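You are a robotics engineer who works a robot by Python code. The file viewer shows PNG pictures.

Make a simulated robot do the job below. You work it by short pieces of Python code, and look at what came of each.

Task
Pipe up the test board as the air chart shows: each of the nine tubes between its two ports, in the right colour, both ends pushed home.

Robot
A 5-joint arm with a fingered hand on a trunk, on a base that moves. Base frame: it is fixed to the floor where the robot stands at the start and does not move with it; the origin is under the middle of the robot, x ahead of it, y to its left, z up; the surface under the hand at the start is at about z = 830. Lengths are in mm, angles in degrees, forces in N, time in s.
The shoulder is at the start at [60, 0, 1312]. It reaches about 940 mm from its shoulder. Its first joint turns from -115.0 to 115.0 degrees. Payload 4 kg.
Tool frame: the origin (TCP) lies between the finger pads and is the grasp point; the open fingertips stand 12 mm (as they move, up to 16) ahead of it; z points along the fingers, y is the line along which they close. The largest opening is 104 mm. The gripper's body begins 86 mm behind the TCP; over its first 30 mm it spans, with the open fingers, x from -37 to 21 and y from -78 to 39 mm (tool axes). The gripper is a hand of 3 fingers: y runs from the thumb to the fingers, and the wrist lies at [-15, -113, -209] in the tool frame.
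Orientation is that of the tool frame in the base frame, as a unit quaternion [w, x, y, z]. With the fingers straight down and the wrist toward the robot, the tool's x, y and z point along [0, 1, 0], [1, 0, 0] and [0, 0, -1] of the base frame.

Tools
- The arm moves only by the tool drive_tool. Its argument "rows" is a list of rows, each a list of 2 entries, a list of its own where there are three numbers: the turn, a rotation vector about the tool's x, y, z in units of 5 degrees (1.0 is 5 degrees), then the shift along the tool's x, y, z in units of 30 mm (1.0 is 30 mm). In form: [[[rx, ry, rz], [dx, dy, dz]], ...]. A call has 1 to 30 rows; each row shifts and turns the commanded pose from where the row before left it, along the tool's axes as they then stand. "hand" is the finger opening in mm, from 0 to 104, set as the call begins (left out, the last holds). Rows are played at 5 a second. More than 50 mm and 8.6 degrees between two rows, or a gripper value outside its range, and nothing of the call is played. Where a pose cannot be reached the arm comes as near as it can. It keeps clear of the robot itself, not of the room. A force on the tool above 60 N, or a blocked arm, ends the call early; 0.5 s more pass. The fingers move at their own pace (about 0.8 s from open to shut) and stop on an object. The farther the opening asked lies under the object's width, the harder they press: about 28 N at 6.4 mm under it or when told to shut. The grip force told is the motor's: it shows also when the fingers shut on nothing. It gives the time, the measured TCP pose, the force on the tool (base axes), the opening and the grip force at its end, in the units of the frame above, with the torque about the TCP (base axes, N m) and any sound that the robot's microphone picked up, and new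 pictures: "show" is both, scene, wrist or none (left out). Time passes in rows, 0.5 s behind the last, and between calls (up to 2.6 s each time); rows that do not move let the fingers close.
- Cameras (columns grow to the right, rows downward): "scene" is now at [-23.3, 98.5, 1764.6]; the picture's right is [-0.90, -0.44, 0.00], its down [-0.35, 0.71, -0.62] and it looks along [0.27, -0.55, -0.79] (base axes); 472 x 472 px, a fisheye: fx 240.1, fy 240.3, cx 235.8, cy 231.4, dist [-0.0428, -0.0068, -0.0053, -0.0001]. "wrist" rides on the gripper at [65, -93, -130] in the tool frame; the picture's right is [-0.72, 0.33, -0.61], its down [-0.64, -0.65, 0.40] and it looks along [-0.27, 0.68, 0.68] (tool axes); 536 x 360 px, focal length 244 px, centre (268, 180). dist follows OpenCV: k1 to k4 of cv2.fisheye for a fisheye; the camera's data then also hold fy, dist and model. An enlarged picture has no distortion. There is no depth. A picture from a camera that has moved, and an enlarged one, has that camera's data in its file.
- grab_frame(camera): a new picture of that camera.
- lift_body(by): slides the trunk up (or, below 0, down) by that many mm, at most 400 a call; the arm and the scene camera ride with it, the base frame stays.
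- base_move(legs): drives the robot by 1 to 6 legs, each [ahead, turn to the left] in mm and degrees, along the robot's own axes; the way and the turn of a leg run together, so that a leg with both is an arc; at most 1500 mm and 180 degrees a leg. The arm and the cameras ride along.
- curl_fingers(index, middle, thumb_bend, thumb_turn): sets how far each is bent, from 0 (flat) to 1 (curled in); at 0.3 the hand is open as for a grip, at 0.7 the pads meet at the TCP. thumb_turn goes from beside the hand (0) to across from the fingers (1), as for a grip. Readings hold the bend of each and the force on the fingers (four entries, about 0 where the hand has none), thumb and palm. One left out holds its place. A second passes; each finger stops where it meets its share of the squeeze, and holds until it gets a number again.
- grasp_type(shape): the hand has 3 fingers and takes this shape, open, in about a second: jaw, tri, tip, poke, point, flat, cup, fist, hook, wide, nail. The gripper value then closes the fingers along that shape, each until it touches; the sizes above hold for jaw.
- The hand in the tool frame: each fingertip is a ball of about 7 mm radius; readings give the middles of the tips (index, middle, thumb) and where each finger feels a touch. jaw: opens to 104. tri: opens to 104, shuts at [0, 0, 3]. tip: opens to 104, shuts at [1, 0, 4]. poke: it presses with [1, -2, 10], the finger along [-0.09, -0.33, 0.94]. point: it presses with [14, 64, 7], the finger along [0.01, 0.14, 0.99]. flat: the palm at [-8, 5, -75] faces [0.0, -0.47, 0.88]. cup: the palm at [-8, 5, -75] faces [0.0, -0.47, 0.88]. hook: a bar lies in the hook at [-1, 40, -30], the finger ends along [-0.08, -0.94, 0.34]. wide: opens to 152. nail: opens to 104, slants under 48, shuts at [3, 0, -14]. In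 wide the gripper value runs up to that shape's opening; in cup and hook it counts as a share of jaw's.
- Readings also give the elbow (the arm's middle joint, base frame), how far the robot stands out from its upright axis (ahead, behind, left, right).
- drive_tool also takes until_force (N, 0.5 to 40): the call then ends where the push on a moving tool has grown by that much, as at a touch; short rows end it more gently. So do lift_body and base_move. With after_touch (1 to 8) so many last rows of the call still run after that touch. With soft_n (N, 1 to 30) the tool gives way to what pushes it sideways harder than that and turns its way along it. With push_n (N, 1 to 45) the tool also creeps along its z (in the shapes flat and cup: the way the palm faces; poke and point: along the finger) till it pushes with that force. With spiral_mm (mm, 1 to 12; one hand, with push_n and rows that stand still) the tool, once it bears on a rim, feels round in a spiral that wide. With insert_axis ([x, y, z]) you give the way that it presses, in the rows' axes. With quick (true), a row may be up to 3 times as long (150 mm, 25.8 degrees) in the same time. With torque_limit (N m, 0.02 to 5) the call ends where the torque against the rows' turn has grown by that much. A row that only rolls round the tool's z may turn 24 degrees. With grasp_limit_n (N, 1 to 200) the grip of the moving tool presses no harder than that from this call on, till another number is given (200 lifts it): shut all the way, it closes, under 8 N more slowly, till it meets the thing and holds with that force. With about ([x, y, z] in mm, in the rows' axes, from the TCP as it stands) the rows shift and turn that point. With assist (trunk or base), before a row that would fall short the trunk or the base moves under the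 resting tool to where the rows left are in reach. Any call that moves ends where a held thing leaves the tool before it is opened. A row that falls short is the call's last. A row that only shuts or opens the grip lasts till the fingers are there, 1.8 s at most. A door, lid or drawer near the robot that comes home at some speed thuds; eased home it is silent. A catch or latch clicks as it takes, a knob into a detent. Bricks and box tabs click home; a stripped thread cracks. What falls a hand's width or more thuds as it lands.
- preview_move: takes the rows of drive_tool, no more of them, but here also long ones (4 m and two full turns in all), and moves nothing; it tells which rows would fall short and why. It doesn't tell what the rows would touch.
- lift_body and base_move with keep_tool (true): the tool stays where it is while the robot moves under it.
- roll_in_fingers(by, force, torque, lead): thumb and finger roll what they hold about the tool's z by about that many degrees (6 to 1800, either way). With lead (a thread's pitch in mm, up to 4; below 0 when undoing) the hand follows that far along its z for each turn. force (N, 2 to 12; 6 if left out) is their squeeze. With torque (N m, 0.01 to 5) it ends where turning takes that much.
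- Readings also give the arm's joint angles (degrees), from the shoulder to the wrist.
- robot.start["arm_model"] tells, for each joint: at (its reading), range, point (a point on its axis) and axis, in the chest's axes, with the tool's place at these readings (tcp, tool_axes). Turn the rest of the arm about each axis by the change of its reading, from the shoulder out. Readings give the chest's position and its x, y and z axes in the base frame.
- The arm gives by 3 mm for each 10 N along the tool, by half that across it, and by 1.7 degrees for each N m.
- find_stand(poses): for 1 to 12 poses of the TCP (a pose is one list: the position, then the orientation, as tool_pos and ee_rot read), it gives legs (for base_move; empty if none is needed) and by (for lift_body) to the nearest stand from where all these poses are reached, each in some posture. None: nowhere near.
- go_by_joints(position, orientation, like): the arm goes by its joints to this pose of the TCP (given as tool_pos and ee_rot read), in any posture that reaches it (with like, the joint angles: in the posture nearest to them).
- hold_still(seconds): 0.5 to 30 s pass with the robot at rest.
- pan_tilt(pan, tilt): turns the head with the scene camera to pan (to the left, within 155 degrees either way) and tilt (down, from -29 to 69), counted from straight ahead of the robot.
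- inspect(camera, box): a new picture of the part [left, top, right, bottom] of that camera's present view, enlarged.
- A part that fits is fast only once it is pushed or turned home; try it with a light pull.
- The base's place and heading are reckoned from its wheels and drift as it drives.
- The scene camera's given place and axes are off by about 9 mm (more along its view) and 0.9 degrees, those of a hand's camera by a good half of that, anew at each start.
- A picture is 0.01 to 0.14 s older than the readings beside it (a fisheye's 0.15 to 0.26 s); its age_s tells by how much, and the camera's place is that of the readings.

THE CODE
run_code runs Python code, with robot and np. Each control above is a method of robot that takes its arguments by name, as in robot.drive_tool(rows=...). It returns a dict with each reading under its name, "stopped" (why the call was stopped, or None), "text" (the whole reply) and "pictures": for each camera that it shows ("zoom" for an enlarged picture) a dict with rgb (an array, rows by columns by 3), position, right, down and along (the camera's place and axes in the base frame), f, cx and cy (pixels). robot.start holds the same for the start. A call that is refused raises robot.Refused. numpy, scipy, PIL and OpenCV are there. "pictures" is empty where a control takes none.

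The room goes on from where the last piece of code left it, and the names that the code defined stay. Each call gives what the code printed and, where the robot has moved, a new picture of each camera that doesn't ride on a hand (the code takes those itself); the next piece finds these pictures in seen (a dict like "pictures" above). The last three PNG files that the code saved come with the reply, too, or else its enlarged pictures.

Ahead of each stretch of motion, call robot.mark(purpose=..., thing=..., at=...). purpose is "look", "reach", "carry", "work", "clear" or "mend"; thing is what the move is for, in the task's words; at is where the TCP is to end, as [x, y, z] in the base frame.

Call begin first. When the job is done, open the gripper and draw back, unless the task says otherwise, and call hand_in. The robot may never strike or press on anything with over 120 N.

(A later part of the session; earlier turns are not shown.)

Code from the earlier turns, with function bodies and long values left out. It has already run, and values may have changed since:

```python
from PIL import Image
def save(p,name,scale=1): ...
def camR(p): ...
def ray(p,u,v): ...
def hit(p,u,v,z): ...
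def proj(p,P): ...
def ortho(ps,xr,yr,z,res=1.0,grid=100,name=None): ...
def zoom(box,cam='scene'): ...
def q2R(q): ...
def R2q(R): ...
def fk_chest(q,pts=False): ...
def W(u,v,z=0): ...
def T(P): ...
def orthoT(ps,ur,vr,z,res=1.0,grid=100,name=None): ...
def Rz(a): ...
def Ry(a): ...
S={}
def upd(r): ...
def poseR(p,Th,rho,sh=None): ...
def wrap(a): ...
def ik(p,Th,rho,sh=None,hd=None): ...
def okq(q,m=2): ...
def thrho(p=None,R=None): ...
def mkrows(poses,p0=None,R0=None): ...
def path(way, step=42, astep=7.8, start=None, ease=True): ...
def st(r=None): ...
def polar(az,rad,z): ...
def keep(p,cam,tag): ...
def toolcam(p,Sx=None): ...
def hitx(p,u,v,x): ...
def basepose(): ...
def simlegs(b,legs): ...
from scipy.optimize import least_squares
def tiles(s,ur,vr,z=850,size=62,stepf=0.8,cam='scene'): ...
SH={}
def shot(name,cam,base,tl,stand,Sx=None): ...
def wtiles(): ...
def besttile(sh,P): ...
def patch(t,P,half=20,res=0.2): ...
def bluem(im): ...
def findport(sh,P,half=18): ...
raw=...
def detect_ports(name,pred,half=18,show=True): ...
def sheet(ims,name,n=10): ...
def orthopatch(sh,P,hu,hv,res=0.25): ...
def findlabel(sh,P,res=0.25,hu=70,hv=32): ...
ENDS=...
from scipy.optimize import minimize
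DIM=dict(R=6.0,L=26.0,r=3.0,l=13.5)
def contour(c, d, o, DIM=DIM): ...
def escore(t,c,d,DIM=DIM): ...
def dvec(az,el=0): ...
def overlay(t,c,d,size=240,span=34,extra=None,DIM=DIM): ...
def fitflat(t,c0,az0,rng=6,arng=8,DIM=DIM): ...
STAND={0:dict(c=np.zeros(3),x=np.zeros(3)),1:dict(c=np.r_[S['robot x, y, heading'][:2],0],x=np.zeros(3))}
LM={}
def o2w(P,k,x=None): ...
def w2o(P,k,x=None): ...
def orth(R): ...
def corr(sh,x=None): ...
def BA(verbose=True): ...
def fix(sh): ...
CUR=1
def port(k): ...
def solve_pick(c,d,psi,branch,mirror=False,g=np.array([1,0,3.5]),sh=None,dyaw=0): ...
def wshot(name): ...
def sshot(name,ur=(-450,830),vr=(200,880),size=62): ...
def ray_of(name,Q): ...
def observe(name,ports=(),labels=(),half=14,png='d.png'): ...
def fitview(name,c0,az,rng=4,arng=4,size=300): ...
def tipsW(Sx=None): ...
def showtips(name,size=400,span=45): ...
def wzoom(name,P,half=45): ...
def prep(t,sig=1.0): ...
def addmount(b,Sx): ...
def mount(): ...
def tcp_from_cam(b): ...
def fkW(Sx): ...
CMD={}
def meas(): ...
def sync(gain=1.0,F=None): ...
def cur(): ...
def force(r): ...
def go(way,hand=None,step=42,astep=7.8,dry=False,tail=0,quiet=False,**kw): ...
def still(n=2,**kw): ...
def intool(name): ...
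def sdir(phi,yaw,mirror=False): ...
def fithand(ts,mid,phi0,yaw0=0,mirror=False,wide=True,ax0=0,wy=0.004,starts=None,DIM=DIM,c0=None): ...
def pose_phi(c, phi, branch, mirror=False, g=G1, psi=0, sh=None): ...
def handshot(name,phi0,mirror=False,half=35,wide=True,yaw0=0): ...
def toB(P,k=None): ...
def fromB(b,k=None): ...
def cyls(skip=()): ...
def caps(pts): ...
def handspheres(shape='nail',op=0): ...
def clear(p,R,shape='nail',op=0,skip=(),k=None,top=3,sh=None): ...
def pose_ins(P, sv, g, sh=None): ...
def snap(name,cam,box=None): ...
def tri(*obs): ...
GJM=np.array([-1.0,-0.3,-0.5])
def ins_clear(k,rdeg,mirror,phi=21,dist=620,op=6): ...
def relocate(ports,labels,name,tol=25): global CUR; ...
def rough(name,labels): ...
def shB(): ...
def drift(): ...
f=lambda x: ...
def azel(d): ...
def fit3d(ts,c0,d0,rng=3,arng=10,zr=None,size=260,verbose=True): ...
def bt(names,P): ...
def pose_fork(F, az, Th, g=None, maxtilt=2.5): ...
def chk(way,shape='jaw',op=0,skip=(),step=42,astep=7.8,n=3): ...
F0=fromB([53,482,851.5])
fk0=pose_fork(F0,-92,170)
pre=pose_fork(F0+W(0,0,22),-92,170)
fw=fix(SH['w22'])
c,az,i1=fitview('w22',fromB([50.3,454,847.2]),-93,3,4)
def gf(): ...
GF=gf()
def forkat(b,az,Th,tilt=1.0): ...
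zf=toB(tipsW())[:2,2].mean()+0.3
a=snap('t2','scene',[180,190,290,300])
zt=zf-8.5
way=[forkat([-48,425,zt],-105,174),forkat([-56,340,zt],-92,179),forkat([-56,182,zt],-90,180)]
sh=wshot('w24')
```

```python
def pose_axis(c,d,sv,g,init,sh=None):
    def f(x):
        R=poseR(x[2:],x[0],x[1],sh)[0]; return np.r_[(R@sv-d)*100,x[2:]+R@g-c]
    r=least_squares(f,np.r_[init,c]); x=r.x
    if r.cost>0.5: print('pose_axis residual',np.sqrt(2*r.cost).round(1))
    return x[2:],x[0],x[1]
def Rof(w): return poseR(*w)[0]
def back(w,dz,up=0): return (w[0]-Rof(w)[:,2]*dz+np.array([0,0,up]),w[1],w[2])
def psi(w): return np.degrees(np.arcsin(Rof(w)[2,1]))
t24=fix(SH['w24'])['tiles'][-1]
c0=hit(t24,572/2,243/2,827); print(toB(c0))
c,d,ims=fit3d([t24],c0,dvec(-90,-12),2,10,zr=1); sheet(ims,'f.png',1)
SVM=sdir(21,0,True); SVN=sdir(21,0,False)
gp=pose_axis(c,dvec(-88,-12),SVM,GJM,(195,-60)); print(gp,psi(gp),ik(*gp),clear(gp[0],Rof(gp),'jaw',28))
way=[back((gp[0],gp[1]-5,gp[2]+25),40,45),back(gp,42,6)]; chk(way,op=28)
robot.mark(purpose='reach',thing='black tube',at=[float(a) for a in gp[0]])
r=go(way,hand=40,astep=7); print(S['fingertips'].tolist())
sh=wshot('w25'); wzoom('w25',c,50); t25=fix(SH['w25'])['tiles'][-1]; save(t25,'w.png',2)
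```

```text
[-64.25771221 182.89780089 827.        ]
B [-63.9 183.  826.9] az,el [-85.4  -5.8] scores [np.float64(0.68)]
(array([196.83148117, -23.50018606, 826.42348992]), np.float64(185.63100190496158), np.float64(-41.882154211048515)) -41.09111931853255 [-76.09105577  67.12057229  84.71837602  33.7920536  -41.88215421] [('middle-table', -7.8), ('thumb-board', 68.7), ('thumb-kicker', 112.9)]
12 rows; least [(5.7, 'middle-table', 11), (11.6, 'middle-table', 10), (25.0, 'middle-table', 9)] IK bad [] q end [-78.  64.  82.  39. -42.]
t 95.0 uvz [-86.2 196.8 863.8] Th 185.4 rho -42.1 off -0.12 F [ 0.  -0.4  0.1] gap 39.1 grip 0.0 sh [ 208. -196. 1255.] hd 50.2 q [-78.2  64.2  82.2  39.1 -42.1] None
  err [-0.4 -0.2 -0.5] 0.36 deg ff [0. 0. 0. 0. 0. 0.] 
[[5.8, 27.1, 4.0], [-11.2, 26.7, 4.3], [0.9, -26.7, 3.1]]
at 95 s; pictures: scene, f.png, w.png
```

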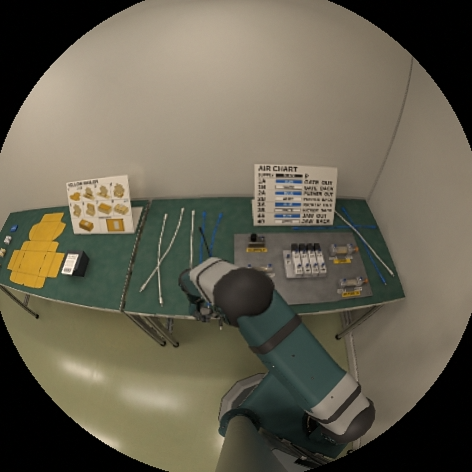

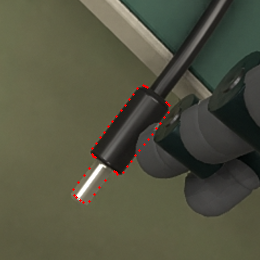

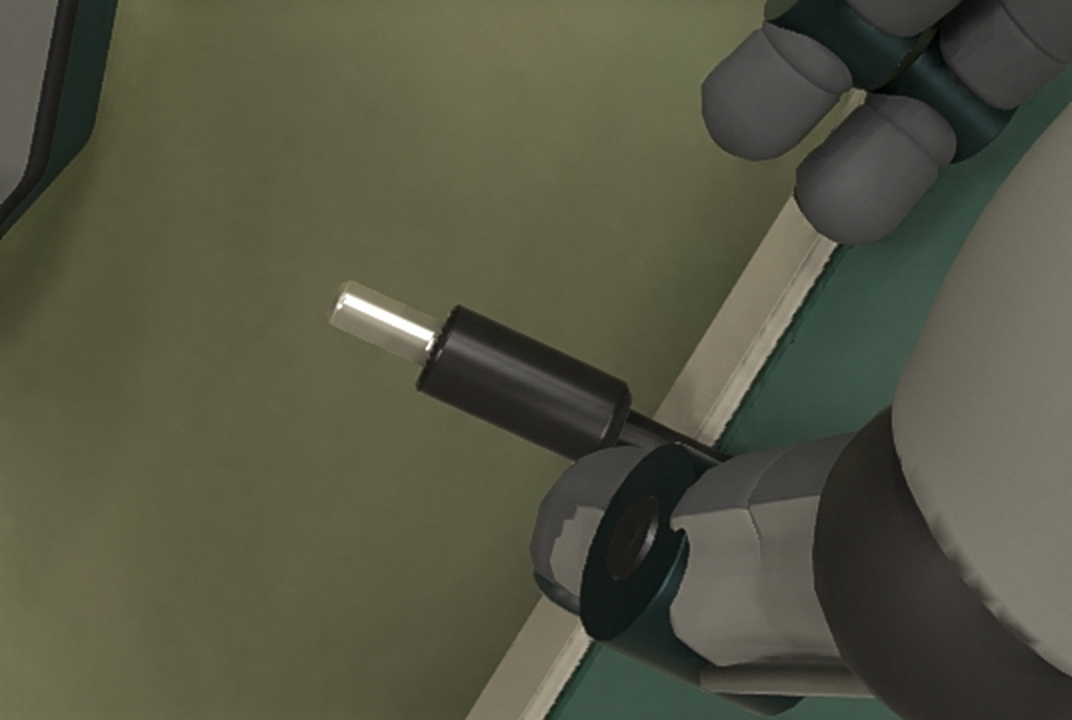

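```python
P,e=tri((t24,(572/2,243/2)),(t25,(524/2,385/2))); print(toB(P),e)
c,d,ims=fit3d([t24,t25],P,dvec(-86,-5),1.5,8); sheet(ims,'f.png',2)
for dy in (0,10,20):
  for phi in (21,15):
    gp=pose_axis(c,Rz(dy)@d,sdir(phi,0,True),GJM,(195,-60)); print(dy,phi,round(gp[1]),round(gp[2]),round(psi(gp)),clear(gp[0],Rof(gp),'jaw',12),clear(gp[0],Rof(gp),'jaw',0,top=1))
```

```text
[-69.02965683 177.24529981 850.01998647] [1.4, 1.4]
B [-67.2 181.  842.2] az,el [-82.6  -5.6] scores [np.float64(0.56), np.float64(0.45)]
0 21 193 -46 -45 [('middle-table', 4.5), ('thumb-board', 73.6), ('thumb-kicker', 115.7)] [('middle-table', 6.6)]
0 15 187 -50 -41 [('middle-table', 7.9), ('thumb-board', 72.6), ('thumb-kicker', 116.3)] [('middle-table', 8.7)]
10 21 192 -56 -43 [('middle-table', 10.5), ('thumb-board', 70.9), ('thumb-kicker', 114.0)] [('middle-table', 10.5)]
10 15 187 -60 -40 [('middle-table', 12.2), ('thumb-board', 70.1), ('thumb-kicker', 114.3)] [('middle-table', 11.4)]
20 21 191 -66 -41 [('middle-table', 15.1), ('thumb-board', 68.6), ('thumb-kicker', 112.2)] [('middle-table', 13.3)]
20 15 186 -69 -39 [('middle-table', 15.1), ('thumb-board', 67.9), ('thumb-kicker', 112.4)] [('middle-table', 13.3)]
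at 95 s; pictures: f.png
```

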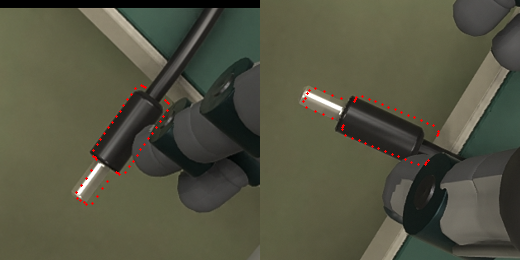

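```python
def scan_depth(t,uv,d0,zs,arng=10):
    out=[]
    for z in zs:
        c,d,im=fit3d([t],hit(t,uv[0],uv[1],z),d0,1.0,arng,verbose=False); out.append((escore(t,c,d),c,d,im[0])); print(z,toB(c).round(1),np.round(azel(d),1),round(out[-1][0],3))
    return max(out,key=lambda x:x[0])
b1=scan_depth(t24,(572/2,243/2),dvec(-86,0),[828,838,850,862])
b2=scan_depth(t25,(524/2,385/2),dvec(-86,0),[828,838,850,862])
a=snap('t2','scene',[180,270,250,340]); save(a,'a.png',2); sheet([b1[3],b2[3]],'f.png',2); save(SH['w25']['base'],'w.png',2)
```

```text
828 [-64.  182.9 827.3] [-85.4  -6.3] 0.692
838 [-63.1 183.9 823. ] [-85.5  -2.7] 0.693
850 [-63.  183.9 822.6] [-85.4  -2.7] 0.702
862 [-63.5 183.5 824.7] [-85.7  -3.1] 0.701
828 [-60.5 182.5 822.3] [-85.5  -3.6] 0.727
838 [-61.1 182.1 824.5] [-83.4 -10.8] 0.721
850 [-66.  179.8 844.4] [-88.9   3.4] 0.574
862 [-66.6 179.2 846.5] [-81.8 -21.4] 0.615
at 95 s; pictures: a.png, f.png, w.png
```

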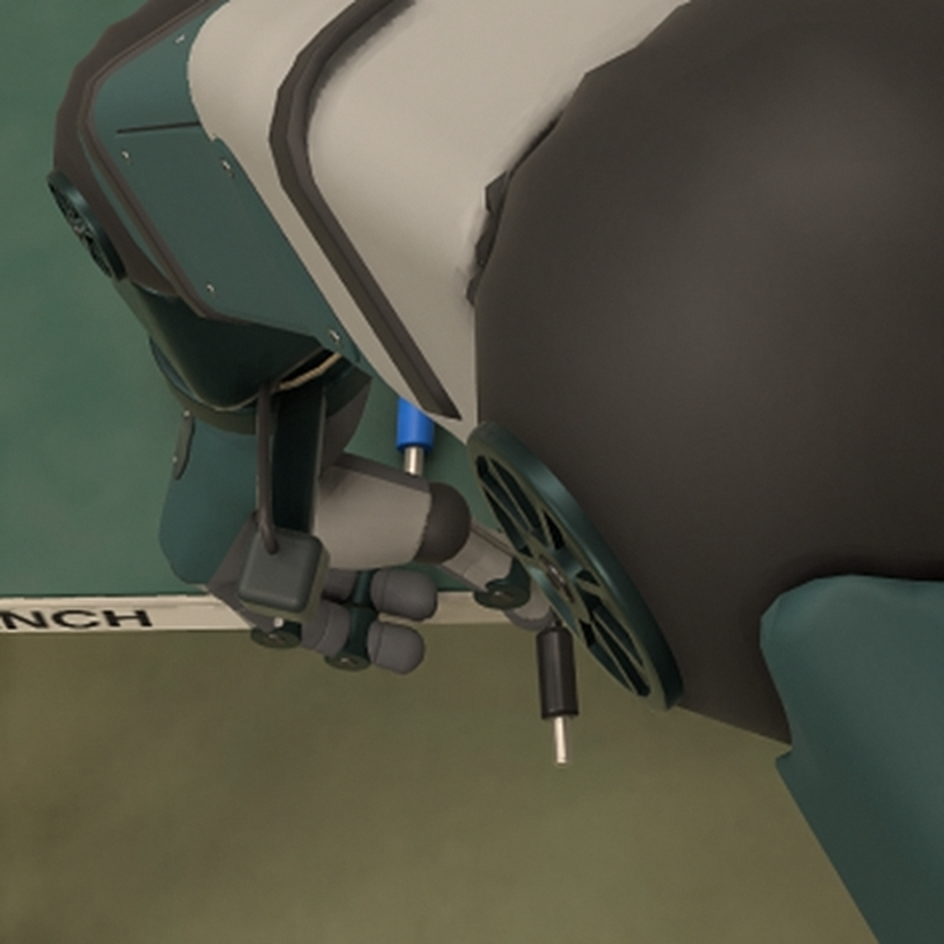

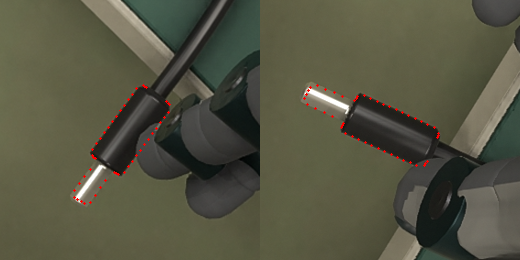

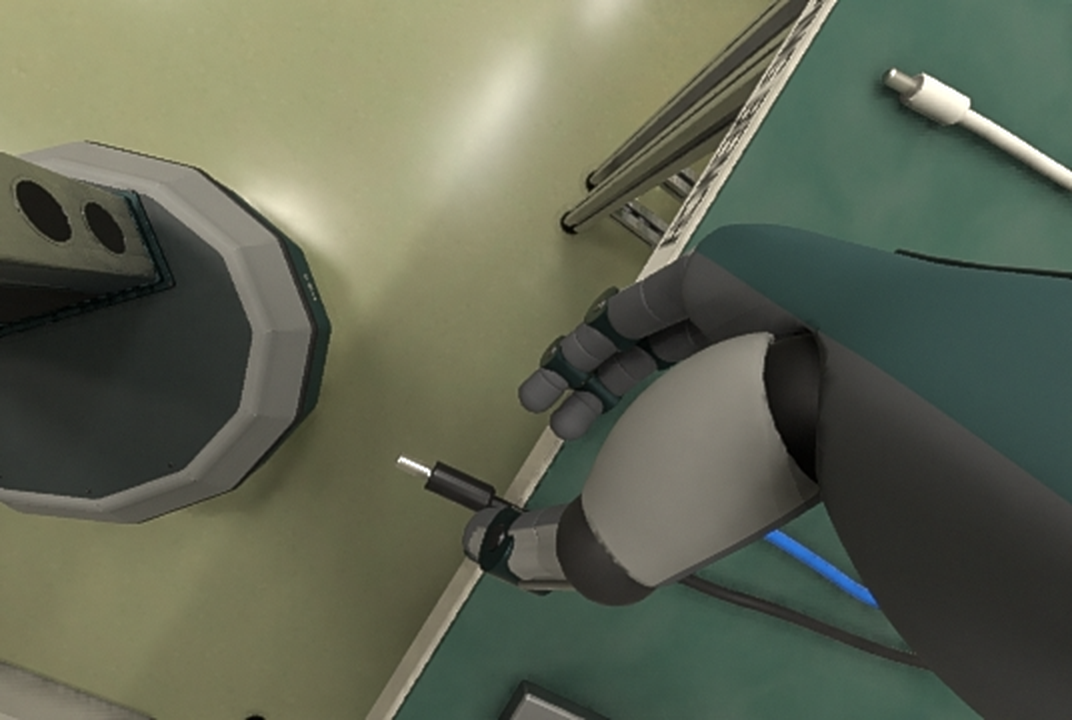

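```python
P,e=tri((a,(558/2,672/2)),(t25,(524/2,385/2))); print(toB(P),e)
c,d,ims=fit3d([a,t25],P,dvec(-86,-5),1.5,8); sheet(ims,'f.png',2)
for dy in (0,10,20,30):
  for phi in (21,):
    gp=pose_axis(c,Rz(dy)@d,sdir(phi,0,True),GJM,(195,-60)); print(dy,phi,round(gp[1]),round(gp[2]),round(psi(gp)),clear(gp[0],Rof(gp),'jaw',12),clear(gp[0],Rof(gp),'jaw',0,top=1))
```

```text
[-63.64260901 180.5210978  834.56049691] [0.9, 0.9]
B [-63.5 180.5 833.3] az,el [-83.9  -9.9] scores [np.float64(0.62), np.float64(0.65)]
0 21 188 -45 -42 [('middle-table', 1.6), ('thumb-board', 71.7), ('thumb-kicker', 115.3)] [('middle-table', 3.4)]
10 21 187 -55 -41 [('middle-table', 9.0), ('thumb-board', 68.9), ('thumb-kicker', 113.4)] [('middle-table', 8.9)]
20 21 187 -65 -40 [('middle-table', 14.3), ('thumb-board', 66.5), ('thumb-kicker', 111.6)] [('middle-table', 12.9)]
30 21 187 -75 -39 [('thumb-table', 15.1), ('thumb-board', 64.5), ('thumb-kicker', 110.0)] [('middle-table', 14.8)]
at 95 s; pictures: f.png
```

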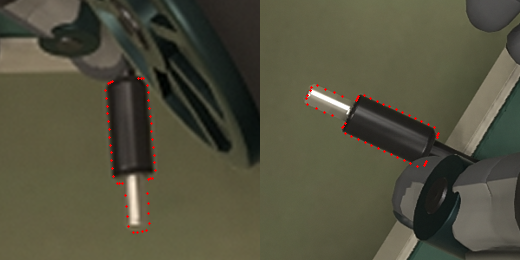

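```python
cK,dK=c,d
sets=[]
for n,k in [('w21','B1n'),('w21','W3n'),('s2','B1n'),('s2','B2n'),('s2','W3n'),('s2','W1n'),('w3','Kn'),('s3','B1n'),('s3','W1n')]:
    f_=fix(SH[n]); c0=w2o(LM[k],SH[n]['stand']); t,m=besttile(f_,c0); c1,a1,sc=fitflat(t,c0,ENDS[k][2],0,0); sets.append((t,c1,a1))
for t,c1,a1 in sets:
    prep(t,0.8)
    f=lambda x:-escore(t,c1+W(x[0],x[1]),dvec(a1+x[2]),dict(R=x[3],L=x[4],r=x[5],l=x[6])); x0=np.array([0,0,0,6,26,3,13.5])
    r_=minimize(f,x0,method='Nelder-Mead',options=dict(initial_simplex=x0+np.r_[np.zeros((1,7)),np.diag([.3,.3,1,-.3,-.6,-.2,-.5])],maxfev=900)); print(r_.x.round(2),round(-r_.fun,2))
```

```text
[-2.000e-02 -1.200e-01  9.000e-02  6.070e+00  2.541e+01  3.010e+00
  1.338e+01] 1.11
[ 2.000e-02 -1.400e-01 -1.300e-01  6.020e+00  2.545e+01  3.020e+00
  1.305e+01] 1.01
[-0.03 -0.12  0.22  6.22 25.69  2.98 13.33] 1.17
[ 0.   -0.04  0.11  6.2  25.76  2.92 13.53] 1.18
[ 0.04 -0.03 -0.1   6.04 25.65  2.96 13.11] 1.05
[ 0.11 -0.28 -0.15  6.11 25.43  2.89 12.94] 1.06
[ 0.06 -0.37 -0.33  5.98 24.51  2.92 13.74] 0.76
[ 2.000e-02 -3.300e-01 -1.000e-01  6.240e+00  2.503e+01  3.240e+00
  1.259e+01] 1.18
[ 0.09 -0.13 -0.39  6.13 25.1   3.16 12.39] 1.1
at 95 s; pictures: none, as the robot has not moved
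```

```python
DIM.update(L=25.4,l=13.3)
GJM=np.array([-1.5,-0.2,-0.8])
gp=pose_axis(cK,Rz(5)@dK,sdir(20,0,True),GJM,(195,-60)); print(gp[1:],Rof(gp).T@dK,clear(gp[0],Rof(gp),'jaw',12))
way=[back(gp,20,2),gp]; chk(way,op=12,step=12)
r=go(way,hand=25,step=12); print(S['fingertips'].tolist())
sh=wshot('w26'); wzoom('w26',cK,35); t=fix(SH['w26'])['tiles'][-1]; ti=intool('w26'); 
c_,d_,x_=fithand([ti],GJM,20,0,True,wide=False); sheet([overlay(t,cK,dK,400,32),overlay(ti,c_,d_,400,32,extra=[(q,7) for q in S['fingertips']])],'e.png',2)
```

```text
(np.float64(186.680546715497), np.float64(-51.0030106716489)) [0.95561868 0.06447788 0.28746357] [('middle-table', 6.6), ('thumb-board', 70.4), ('thumb-kicker', 114.8)]
5 rows; least [(6.6, 'middle-table', 4), (8.1, 'middle-table', 3), (9.3, 'middle-table', 1)] IK bad [] q end [-77.  66.  86.  35. -51.]
t 96.4 uvz [-57.7 185.2 833.6] Th 186.6 rho -51.1 off -0.09 F [-0.5  0.1  0.5] gap 22.9 grip 0.1 sh [ 208. -196. 1255.] hd 50.2 q [-76.9  65.9  85.9  34.7 -51.1] None
  err [ 0.7 -0.2  1.1] 0.17 deg ff [0.  0.1 0.1 0.1 0.1 0. ] 
[[6.1, 19.0, 3.9], [-11.2, 18.8, 4.1], [0.4, -19.0, 3.2]]
ax 0.8 y -0.0 n 1.1 phi 23.6 yaw 6.2 score 0.67 c [-1.2 -0.1  0.5] tip [22.5  2.7 10.9]
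at 96 s; pictures: scene, e.png
```

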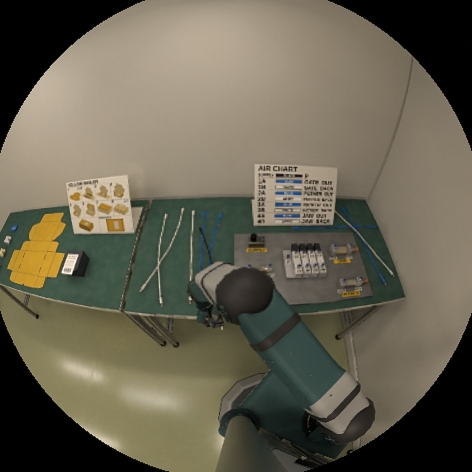

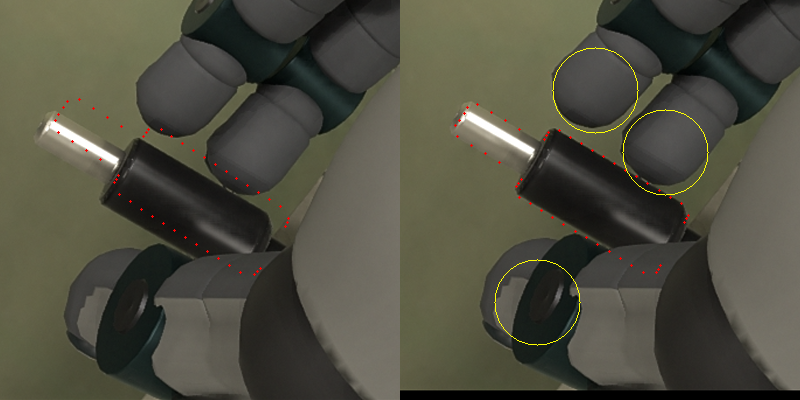

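```python
p1,th,rh=cur()
r=go([(p1+CMD['R'][:,2]*1.5,th,rh)],quiet=True)
r=still(3,hand=0)
GN=np.zeros(3)
def handshot(name,phi0,mirror=False,half=35,wide=True,yaw0=0,ts=()):
    w=robot.grab_frame(camera='wrist')['pictures']['wrist']; shot(name,'wrist',w,[],CUR); addmount(w,S); wzoom(name,S['p']+S['R']@GN,half)
    t=intool(name); ft=S['fingertips']; mid=np.array([-2,((ft[0,1]+ft[1,1])/2+ft[2,1])/2,0]); c,d,x=fithand([t]+list(ts),mid,phi0,yaw0,mirror=mirror,wide=wide)
    return c,d,x,overlay(t,c,d,400,32)
c_,d_,x_,i1=handshot('w27',20,True,wide=False); sheet([i1],'e.png',1)
```

```text
t 98.5 uvz [-57.8 186.2 833. ] Th 186.4 rho -51.2 off 0.10 F [-0.7 -0.1  0.4] gap 6.3 grip 28.0 sh [ 208. -196. 1255.] hd 50.2 q [-76.9  66.1  85.9  34.6 -51.2] None
  meanF [-0.1  0.1 -0.1] ff [17.4  8.7  0.   0.1 26.   0. ] tips [[5.3, 10.3, 3.7], [-10.3, 10.9, 3.3], [0.4, -9.0, 1.9]] [[4.9, 7.3, 4.7], [-9.7, 6.7, 1.0], [-0.1, -4.8, 1.8]]
ax 0.7 y -0.3 n 0.3 phi 24.0 yaw 1.8 score 0.57 c [-1.5  0.6  0.6] tip [22.2  1.4 11.1]
at 99 s; pictures: scene, e.png
```

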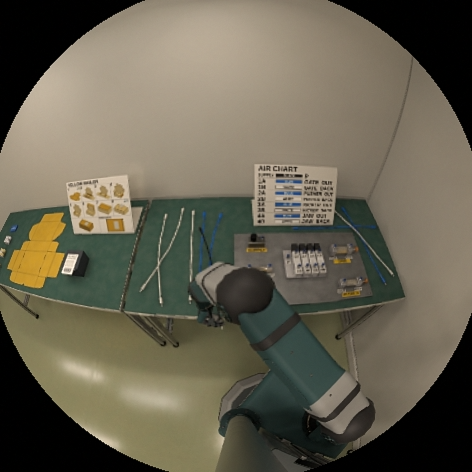

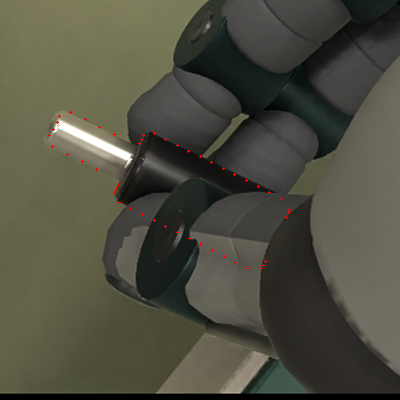

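```python
PB={k:T(w2o(LM[k],1)) for k in raw}
cH,dH=c_,sdir(22,1,True)
ip=pose_ins(port('P')+W(0,0,12.7),dH,cH); print(ip[1:],ik(*ip),clear(ip[0],Rof(ip),'jaw',-6,['P'],top=5),clear(ip[0],Rof(ip),'jaw',2,['P'],top=3))
def exitdir(w,d): return np.round(azel(-Rof(w)@d),0)
way=[(fromB([-50,165,930]),180,-48),(fromB([20,150,1150]),160,-35),(fromB([150,160,1290]),135,-5),(fromB([230,165,1230]),130,10),(fromB([245,200,1090]),128,-5),(fromB([235,330,1010]),115,-50),(ip[0]+W(0,-10,55),ip[1],ip[2])]
for w in way: print(toB(w[0]).round(0),exitdir(w,dH),None if ik(*w) is None else ik(*w).round(0))
chk(way,op=-6,skip=['P'])
```

```text
(np.float64(108.03691994044961), np.float64(-77.14979183081822)) [-40.29570444  72.25877741  96.17238834 -60.39424582 -77.14979183] [('thumb-valves', 3.3), ('thumb-1A', 12.4), ('palm-GO', 13.5), ('thumb-1B', 16.6), ('index-mbase', 17.3)] [('thumb-valves', 1.0), ('thumb-1A', 10.9), ('palm-GO', 13.5)]
[-50. 165. 930.] [97. 18.] [-76.  47. 103.  29. -48.]
[  20.  150. 1150.] [70. 32.] [-68.   4. 127.  29. -35.]
[ 150.  160. 1290.] [ 6. 25.] [-46. -27. 138.  24.  -5.]
[ 230.  165. 1230.] [-20.  14.] [-32. -24. 149.   5.  10.]
[ 245.  200. 1090.] [-12.  25.] [-32.   8. 152. -32.  -5.]
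[ 235.  330. 1010.] [ 8. 64.] [-38.  41. 132. -58. -50.]
[226. 449. 943.] [-140.   90.] [-40.  63. 105. -59. -77.]
34 rows; least [(16.8, 'middle-table', 0), (41.5, 'thumb-1A', 33), (51.6, 'middle-table', 1)] IK bad [12, 13, 14, 15, 16, 17, 18, 19, 20, 21, 22, 23, 24] q end [-40.  63. 105. -59. -77.]
at 99 s; pictures: none, as the robot has not moved
```

```python
wayA=[(fromB([-55,165,930]),184,-50),(fromB([-40,140,1150]),178,-45),(fromB([60,140,1285]),172,-5),(fromB([220,155,1230]),165,18),(fromB([270,185,1080]),150,15)]
for w in wayA: print(toB(w[0]).round(0),exitdir(w,dH),None if ik(*w) is None else ik(*w).round(0))
chk(wayA,op=-6,skip=['P'],step=30,astep=6)
```

```text
[-55. 165. 930.] [101.  14.] [-77.  50.  99.  35. -50.]
[ -40.  140. 1150.] [95. 20.] [-77.  18. 108.  52. -45.]
[  60.  140. 1285.] [36. 20.] [-61.  -2. 110.  64.  -5.]
[ 220.  155. 1230.] [-16.  16.] [-33.  -8. 126.  47.  18.]
[ 270.  185. 1080.] [-24.  14.] [-26.   8. 141.   1.  15.]
36 rows; least [(13.9, 'middle-table', 0), (35.7, 'middle-table', 1), (63.4, 'middle-table', 2)] IK bad [] q end [-26.   8. 141.   1.  15.]
at 99 s; pictures: none, as the robot has not moved
```

```python
robot.mark(purpose='carry',thing='black tube',at=[float(a) for a in ip[0]])
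r=go(wayA,step=30,astep=6); print(S['fingertips'].tolist())
c_,d_,x_,i1=handshot('w28',22,True,wide=False); sheet([i1],'e.png',1); save(SH['w28']['base'],'w.png',2)
a=snap('t2','scene',[220,220,420,420]); save(a,'a.png',2)
```

```text
t 107.6 uvz [ 271.3  189.6 1079.6] Th 150.4 rho 15.6 off -0.08 F [ 0.1  0.5 -0.2] gap 5.6 grip 27.9 sh [ 208. -196. 1255.] hd 50.2 q [-26.7   8.4 141.    0.9  15.3] None
  err [-2.2  0.3 -0.5] 0.40 deg ff [22.7  5.7  0.   0.1 24.9  0. ] [[5.8, 7.8, 4.0], [-7.4, 6.2, -2.3], [1.9, -4.5, 2.1]]
[[7.0, 9.4, 3.6], [-10.2, 7.3, 1.8], [1.0, -8.6, 1.9]]
ax 1.3 y 0.3 n 4.0 phi 29.2 yaw -12.6 score 0.55 c [-2.9 -0.1  4.1] tip [19.3 -5.8 16.5]
at 110 s; pictures: scene, e.png, w.png, a.png
```

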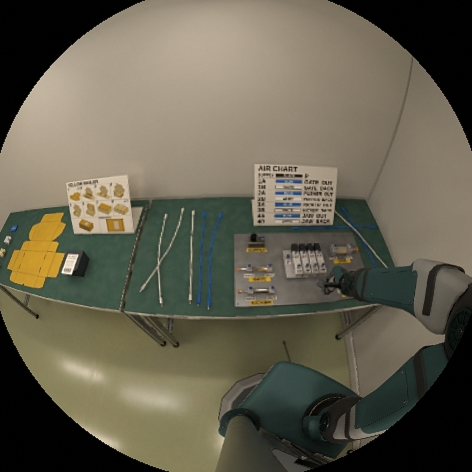

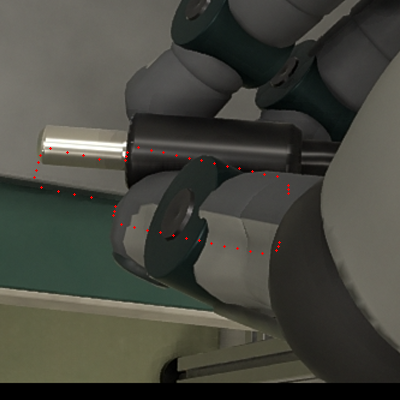

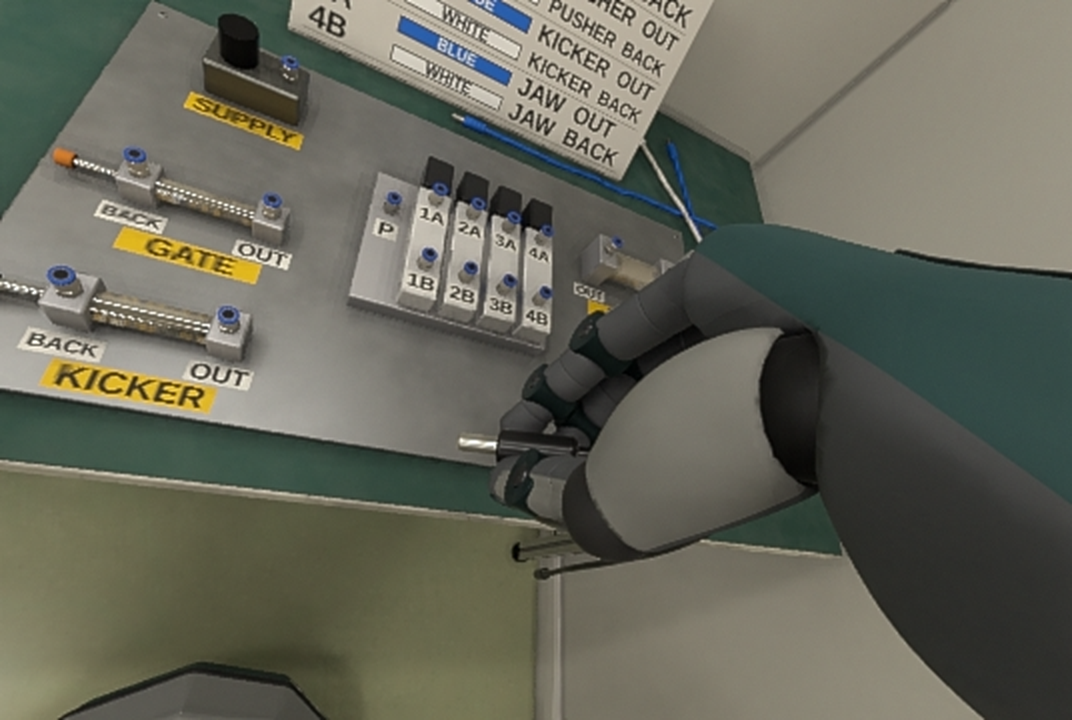

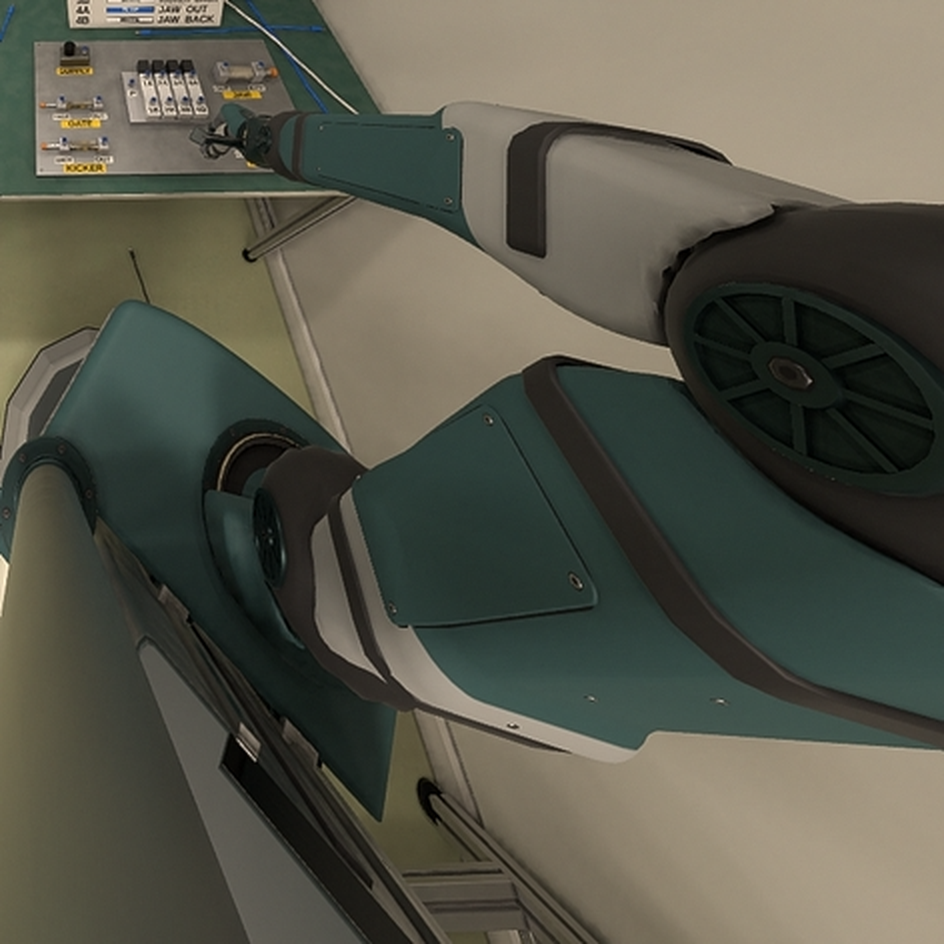

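```python
def scene_in_tool(t):
    p,R=meas(); q={k:v for k,v in t.items() if k not in('gx','gy','sig')}; q['position']=R.T@(t['position']-p)
    for k in ['right','down','along']: q[k]=R.T@t[k]
    return q
def szoom(P,half=45,name='t3'):
    b=robot.grab_frame(camera='scene')['pictures']['scene']; shot(name,'scene',b,[],CUR); uv=proj(fix(SH[name])['base'],P); k=max(20,half*b['f']/np.linalg.norm(P-b['position']))
    SH[name]['tiles'].append(zoom([uv[0]-k,uv[1]-k,uv[0]+k,uv[1]+k])); return fix(SH[name])['tiles'][-1]
a=szoom(S['p']+W(60,-20,0),150); save(a,'a.png',2)
a2=szoom(S['p'],45); ti=intool('w28')
c_,d_,x_=fithand([ti],np.array([-2,0,-3.]),45,-6,True,wide=True)
sheet([overlay(ti,c_,d_,450,32,extra=[(q,7) for q in S['fingertips']]),overlay(scene_in_tool(a2),c_,d_,450,45,extra=[(q,7) for q in S['fingertips']])],'e.png',2)
```

```text
ax 4.7 y 0.9 n 0.8 phi 62.7 yaw 1.3 score 0.62 c [-0.6  1.   1.5] tip [11.3  1.5 24.6]
at 110 s; pictures: a.png, e.png
```

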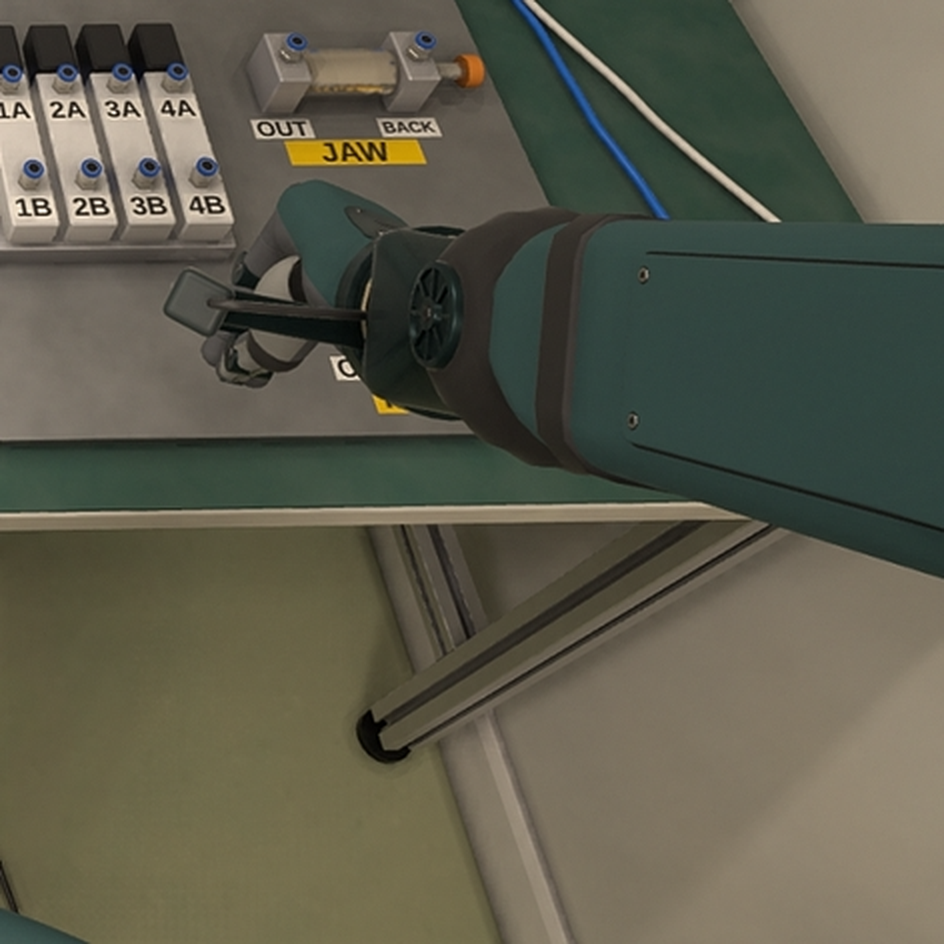

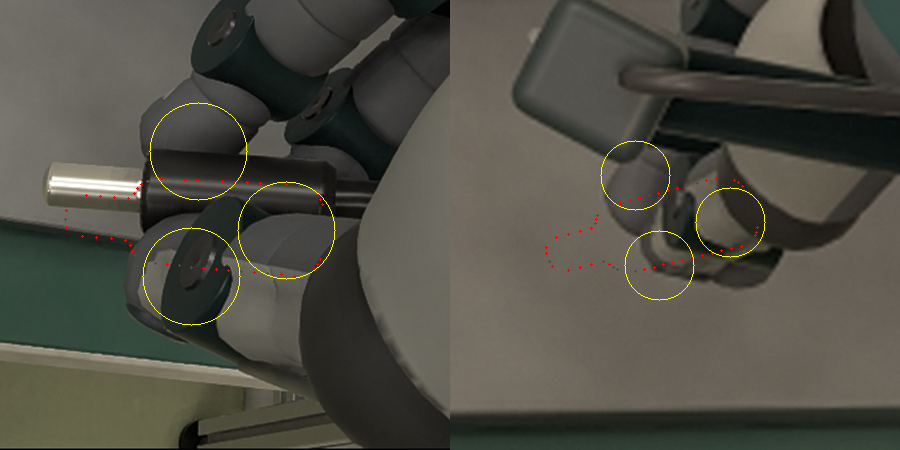

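```python
r=upd(robot.hold_still(seconds=0.5)); print(S['fingertips'].tolist(),S['finger forces'],r.get('touch'),S['finger_gap'],S['grip_force'],S['bend'])
w=robot.grab_frame(camera='wrist')['pictures']['wrist']; shot('w29','wrist',w,[],CUR); wzoom('w29',S['p'],35); ti=intool('w29'); a2=szoom(S['p'],60)
ex=[(q,7) for q in S['fingertips']]
sheet([overlay(ti,np.zeros(3),None,500,32,extra=ex),overlay(scene_in_tool(a2),np.zeros(3),None,500,55,extra=ex)],'e.png',2); save(w,'w.png',2)
```

```text
[[4.8, 3.9, 4.7], [-11.2, 1.1, 4.3], [-2.3, 0.3, 0.9]] [0.  0.  0.  0.  0.1 0. ] None 0.0 27.8 [0.71 0.71 0.7  1.  ]
at 111 s; pictures: scene, e.png, w.png
```

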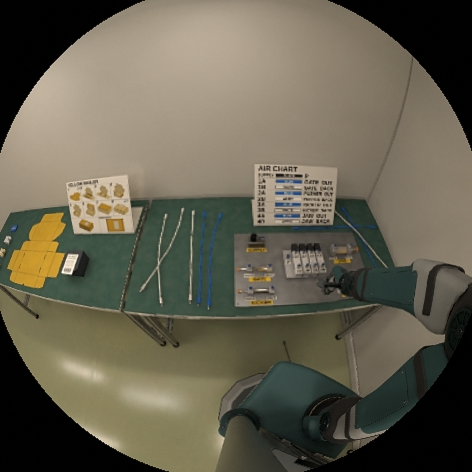

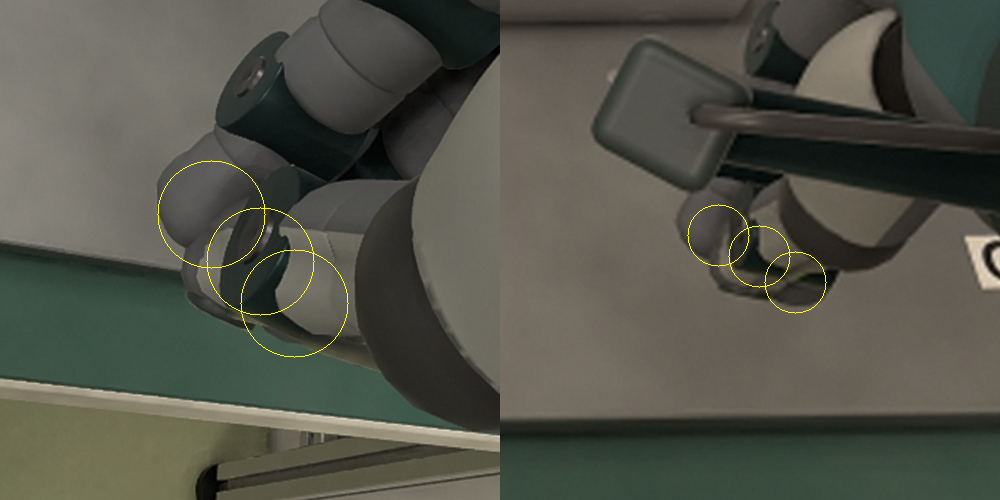

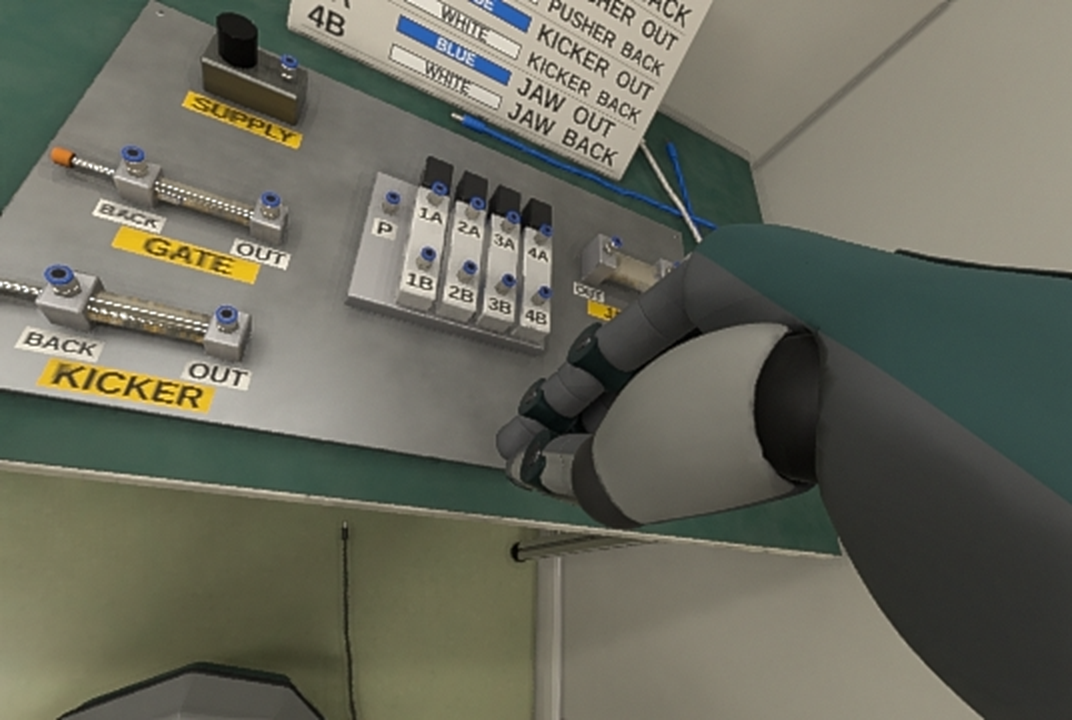

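```python
sh=wshot('w30'); fw=fix(sh)
s=robot.grab_frame(camera='scene')['pictures']['scene']; shot('s5','scene',s,tiles(s,(-100,800),(-300,700),z=0),CUR); fs=fix(SH['s5'])
a=np.hstack([orthoT([f['base']]+f['tiles'],(-100,800),(-300,700),4,1.25,grid=100) for f in (fs,fw)]); Image.fromarray(a).save('o.png'); print(basepose())
```

```text
[ 167.86973552 -244.69869615   50.2       ]
at 111 s; pictures: o.png
```

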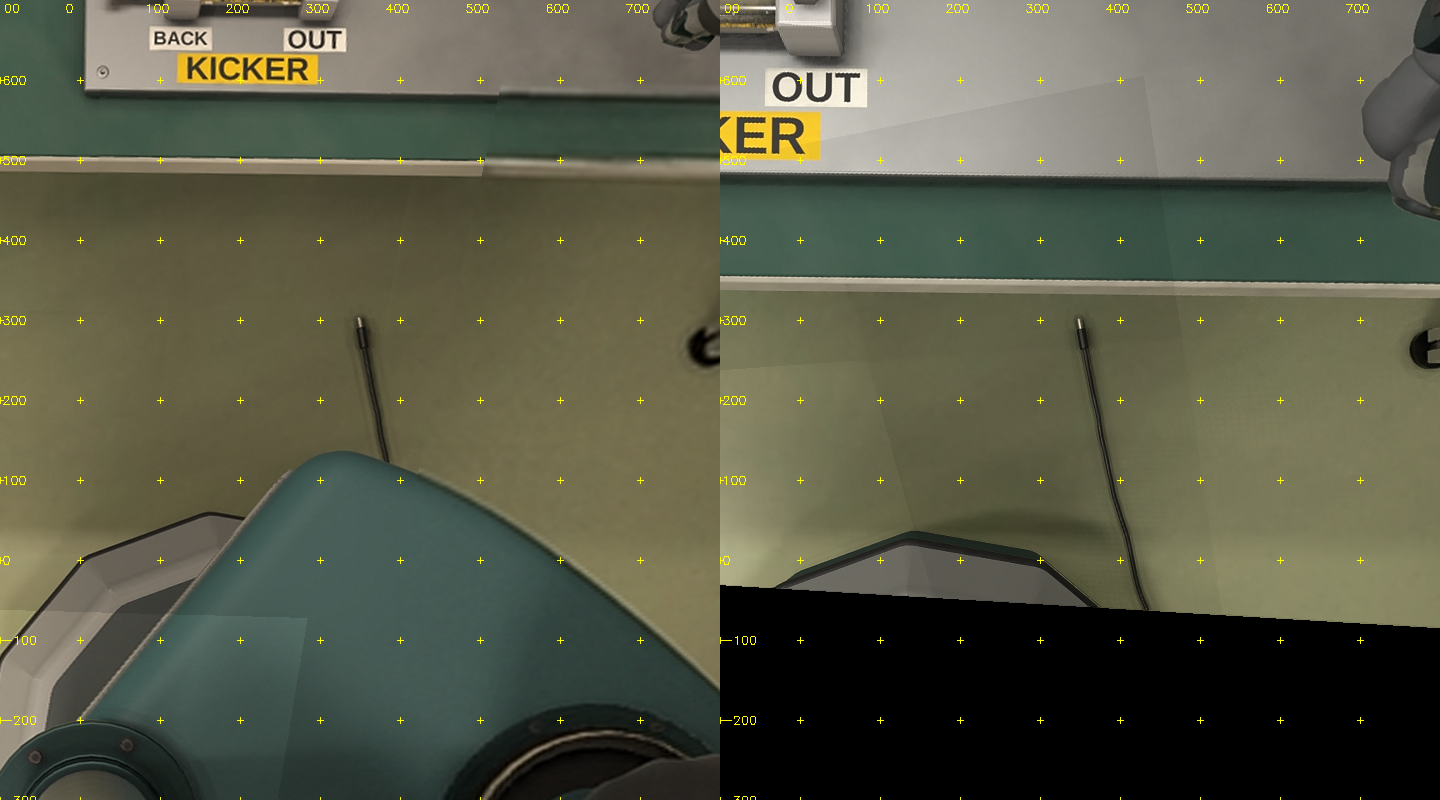

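```python
print(simlegs(basepose(),[[-270,-40]]))
robot.mark(purpose='mend',thing='black tube',at=[float(a) for a in W(465,-185,20)])
r=upd(robot.base_move(legs=[[-270,-40]])); st(r); print(basepose()); sync()
k=max(STAND)+1; c=np.r_[S['robot x, y, heading'][:2],0]; xo=STAND[CUR]['x']; STAND[k]=dict(c=c,x=np.r_[(o2w(c,CUR)-c)[:2],xo[2]]); CUR=k
s=robot.grab_frame(camera='scene')['pictures']['scene']; shot('s6','scene',s,tiles(s,(100,800),(-400,400),z=0),CUR); fs=fix(SH['s6'])
fw=fix(wshot('w31'))
a=np.hstack([orthoT([f['base']]+f['tiles'],(0,800),(-500,400),4,1.25,grid=100) for f in (fs,fw)]); Image.fromarray(a).save('o.png')
```

```text
[ -60.77433164 -377.77272099   10.2       ]
t 112.5 uvz [ 274.2  188.4 1079.6] Th 150.4 rho 15.1 off 0.10 F [-0.6 -0.4  0.1] gap 0.0 grip 27.8 sh [ 208. -196. 1255.] hd 50.2 q [-26.6   8.4 141.    0.9  15.2] stopped in leg 1: the held thing left the tool; the commanded pose is now the measured one
[ 167.86973552 -244.69869615   50.2       ]
at 113 s; pictures: scene, o.png
```

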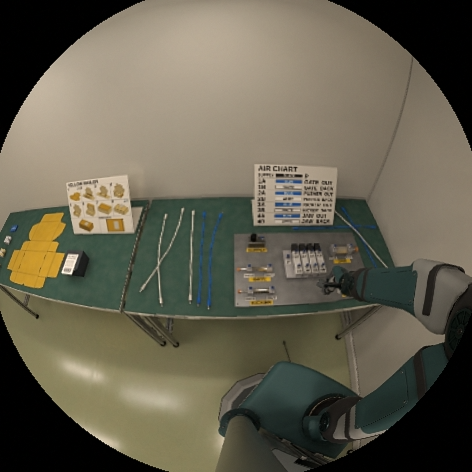

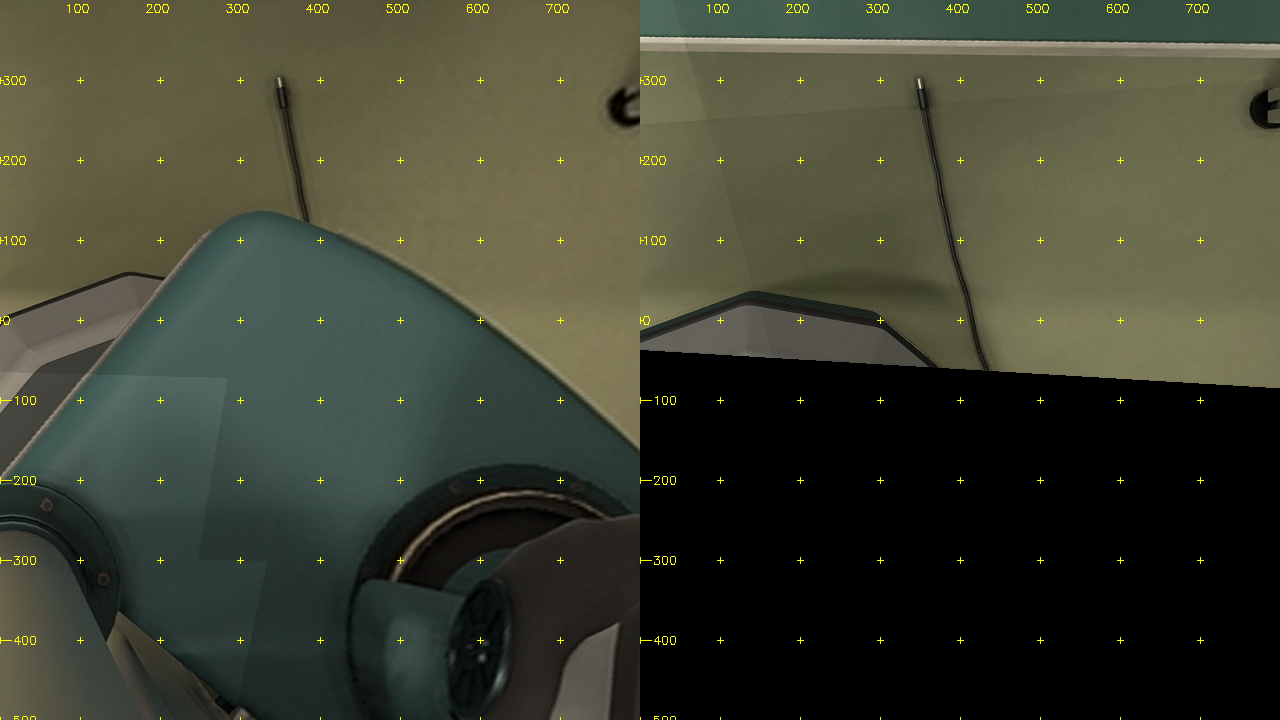

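```python
STAND.pop(CUR); CUR=2
r=upd(robot.grasp_type(shape='nail'))
def newstand():
    global CUR
    k=max(STAND)+1; c=np.r_[S['robot x, y, heading'][:2],0]; xo=STAND[CUR]['x']; STAND[k]=dict(c=c,x=np.r_[(o2w(c,CUR)-c)[:2],xo[2]]); CUR=k; sync()
r=upd(robot.base_move(legs=[[-270,-40]])); st(r); print(basepose()); newstand()
s=robot.grab_frame(camera='scene')['pictures']['scene']; shot('s6','scene',s,tiles(s,(100,800),(-400,400),z=0),CUR); fs=fix(SH['s6'])
fw=fix(wshot('w31'))
a=np.hstack([orthoT([f['base']]+f['tiles'],(0,800),(-500,400),4,1.25,grid=100) for f in (fs,fw)]); Image.fromarray(a).save('o.png')
```

```text
t 116.0 uvz [ 303.7 -119.2 1080.4] Th 150.3 rho 15.4 off -0.02 F [0.8 0.5 1.1] gap 91.5 grip 0.1 sh [ 1.000e+00 -3.660e+02  1.255e+03] hd 8.7 q [-26.6   8.4 141.    0.9  15.2] None
[ -60.7333477  -380.17489459    8.7       ]
at 130 s; pictures: scene, o.png
```

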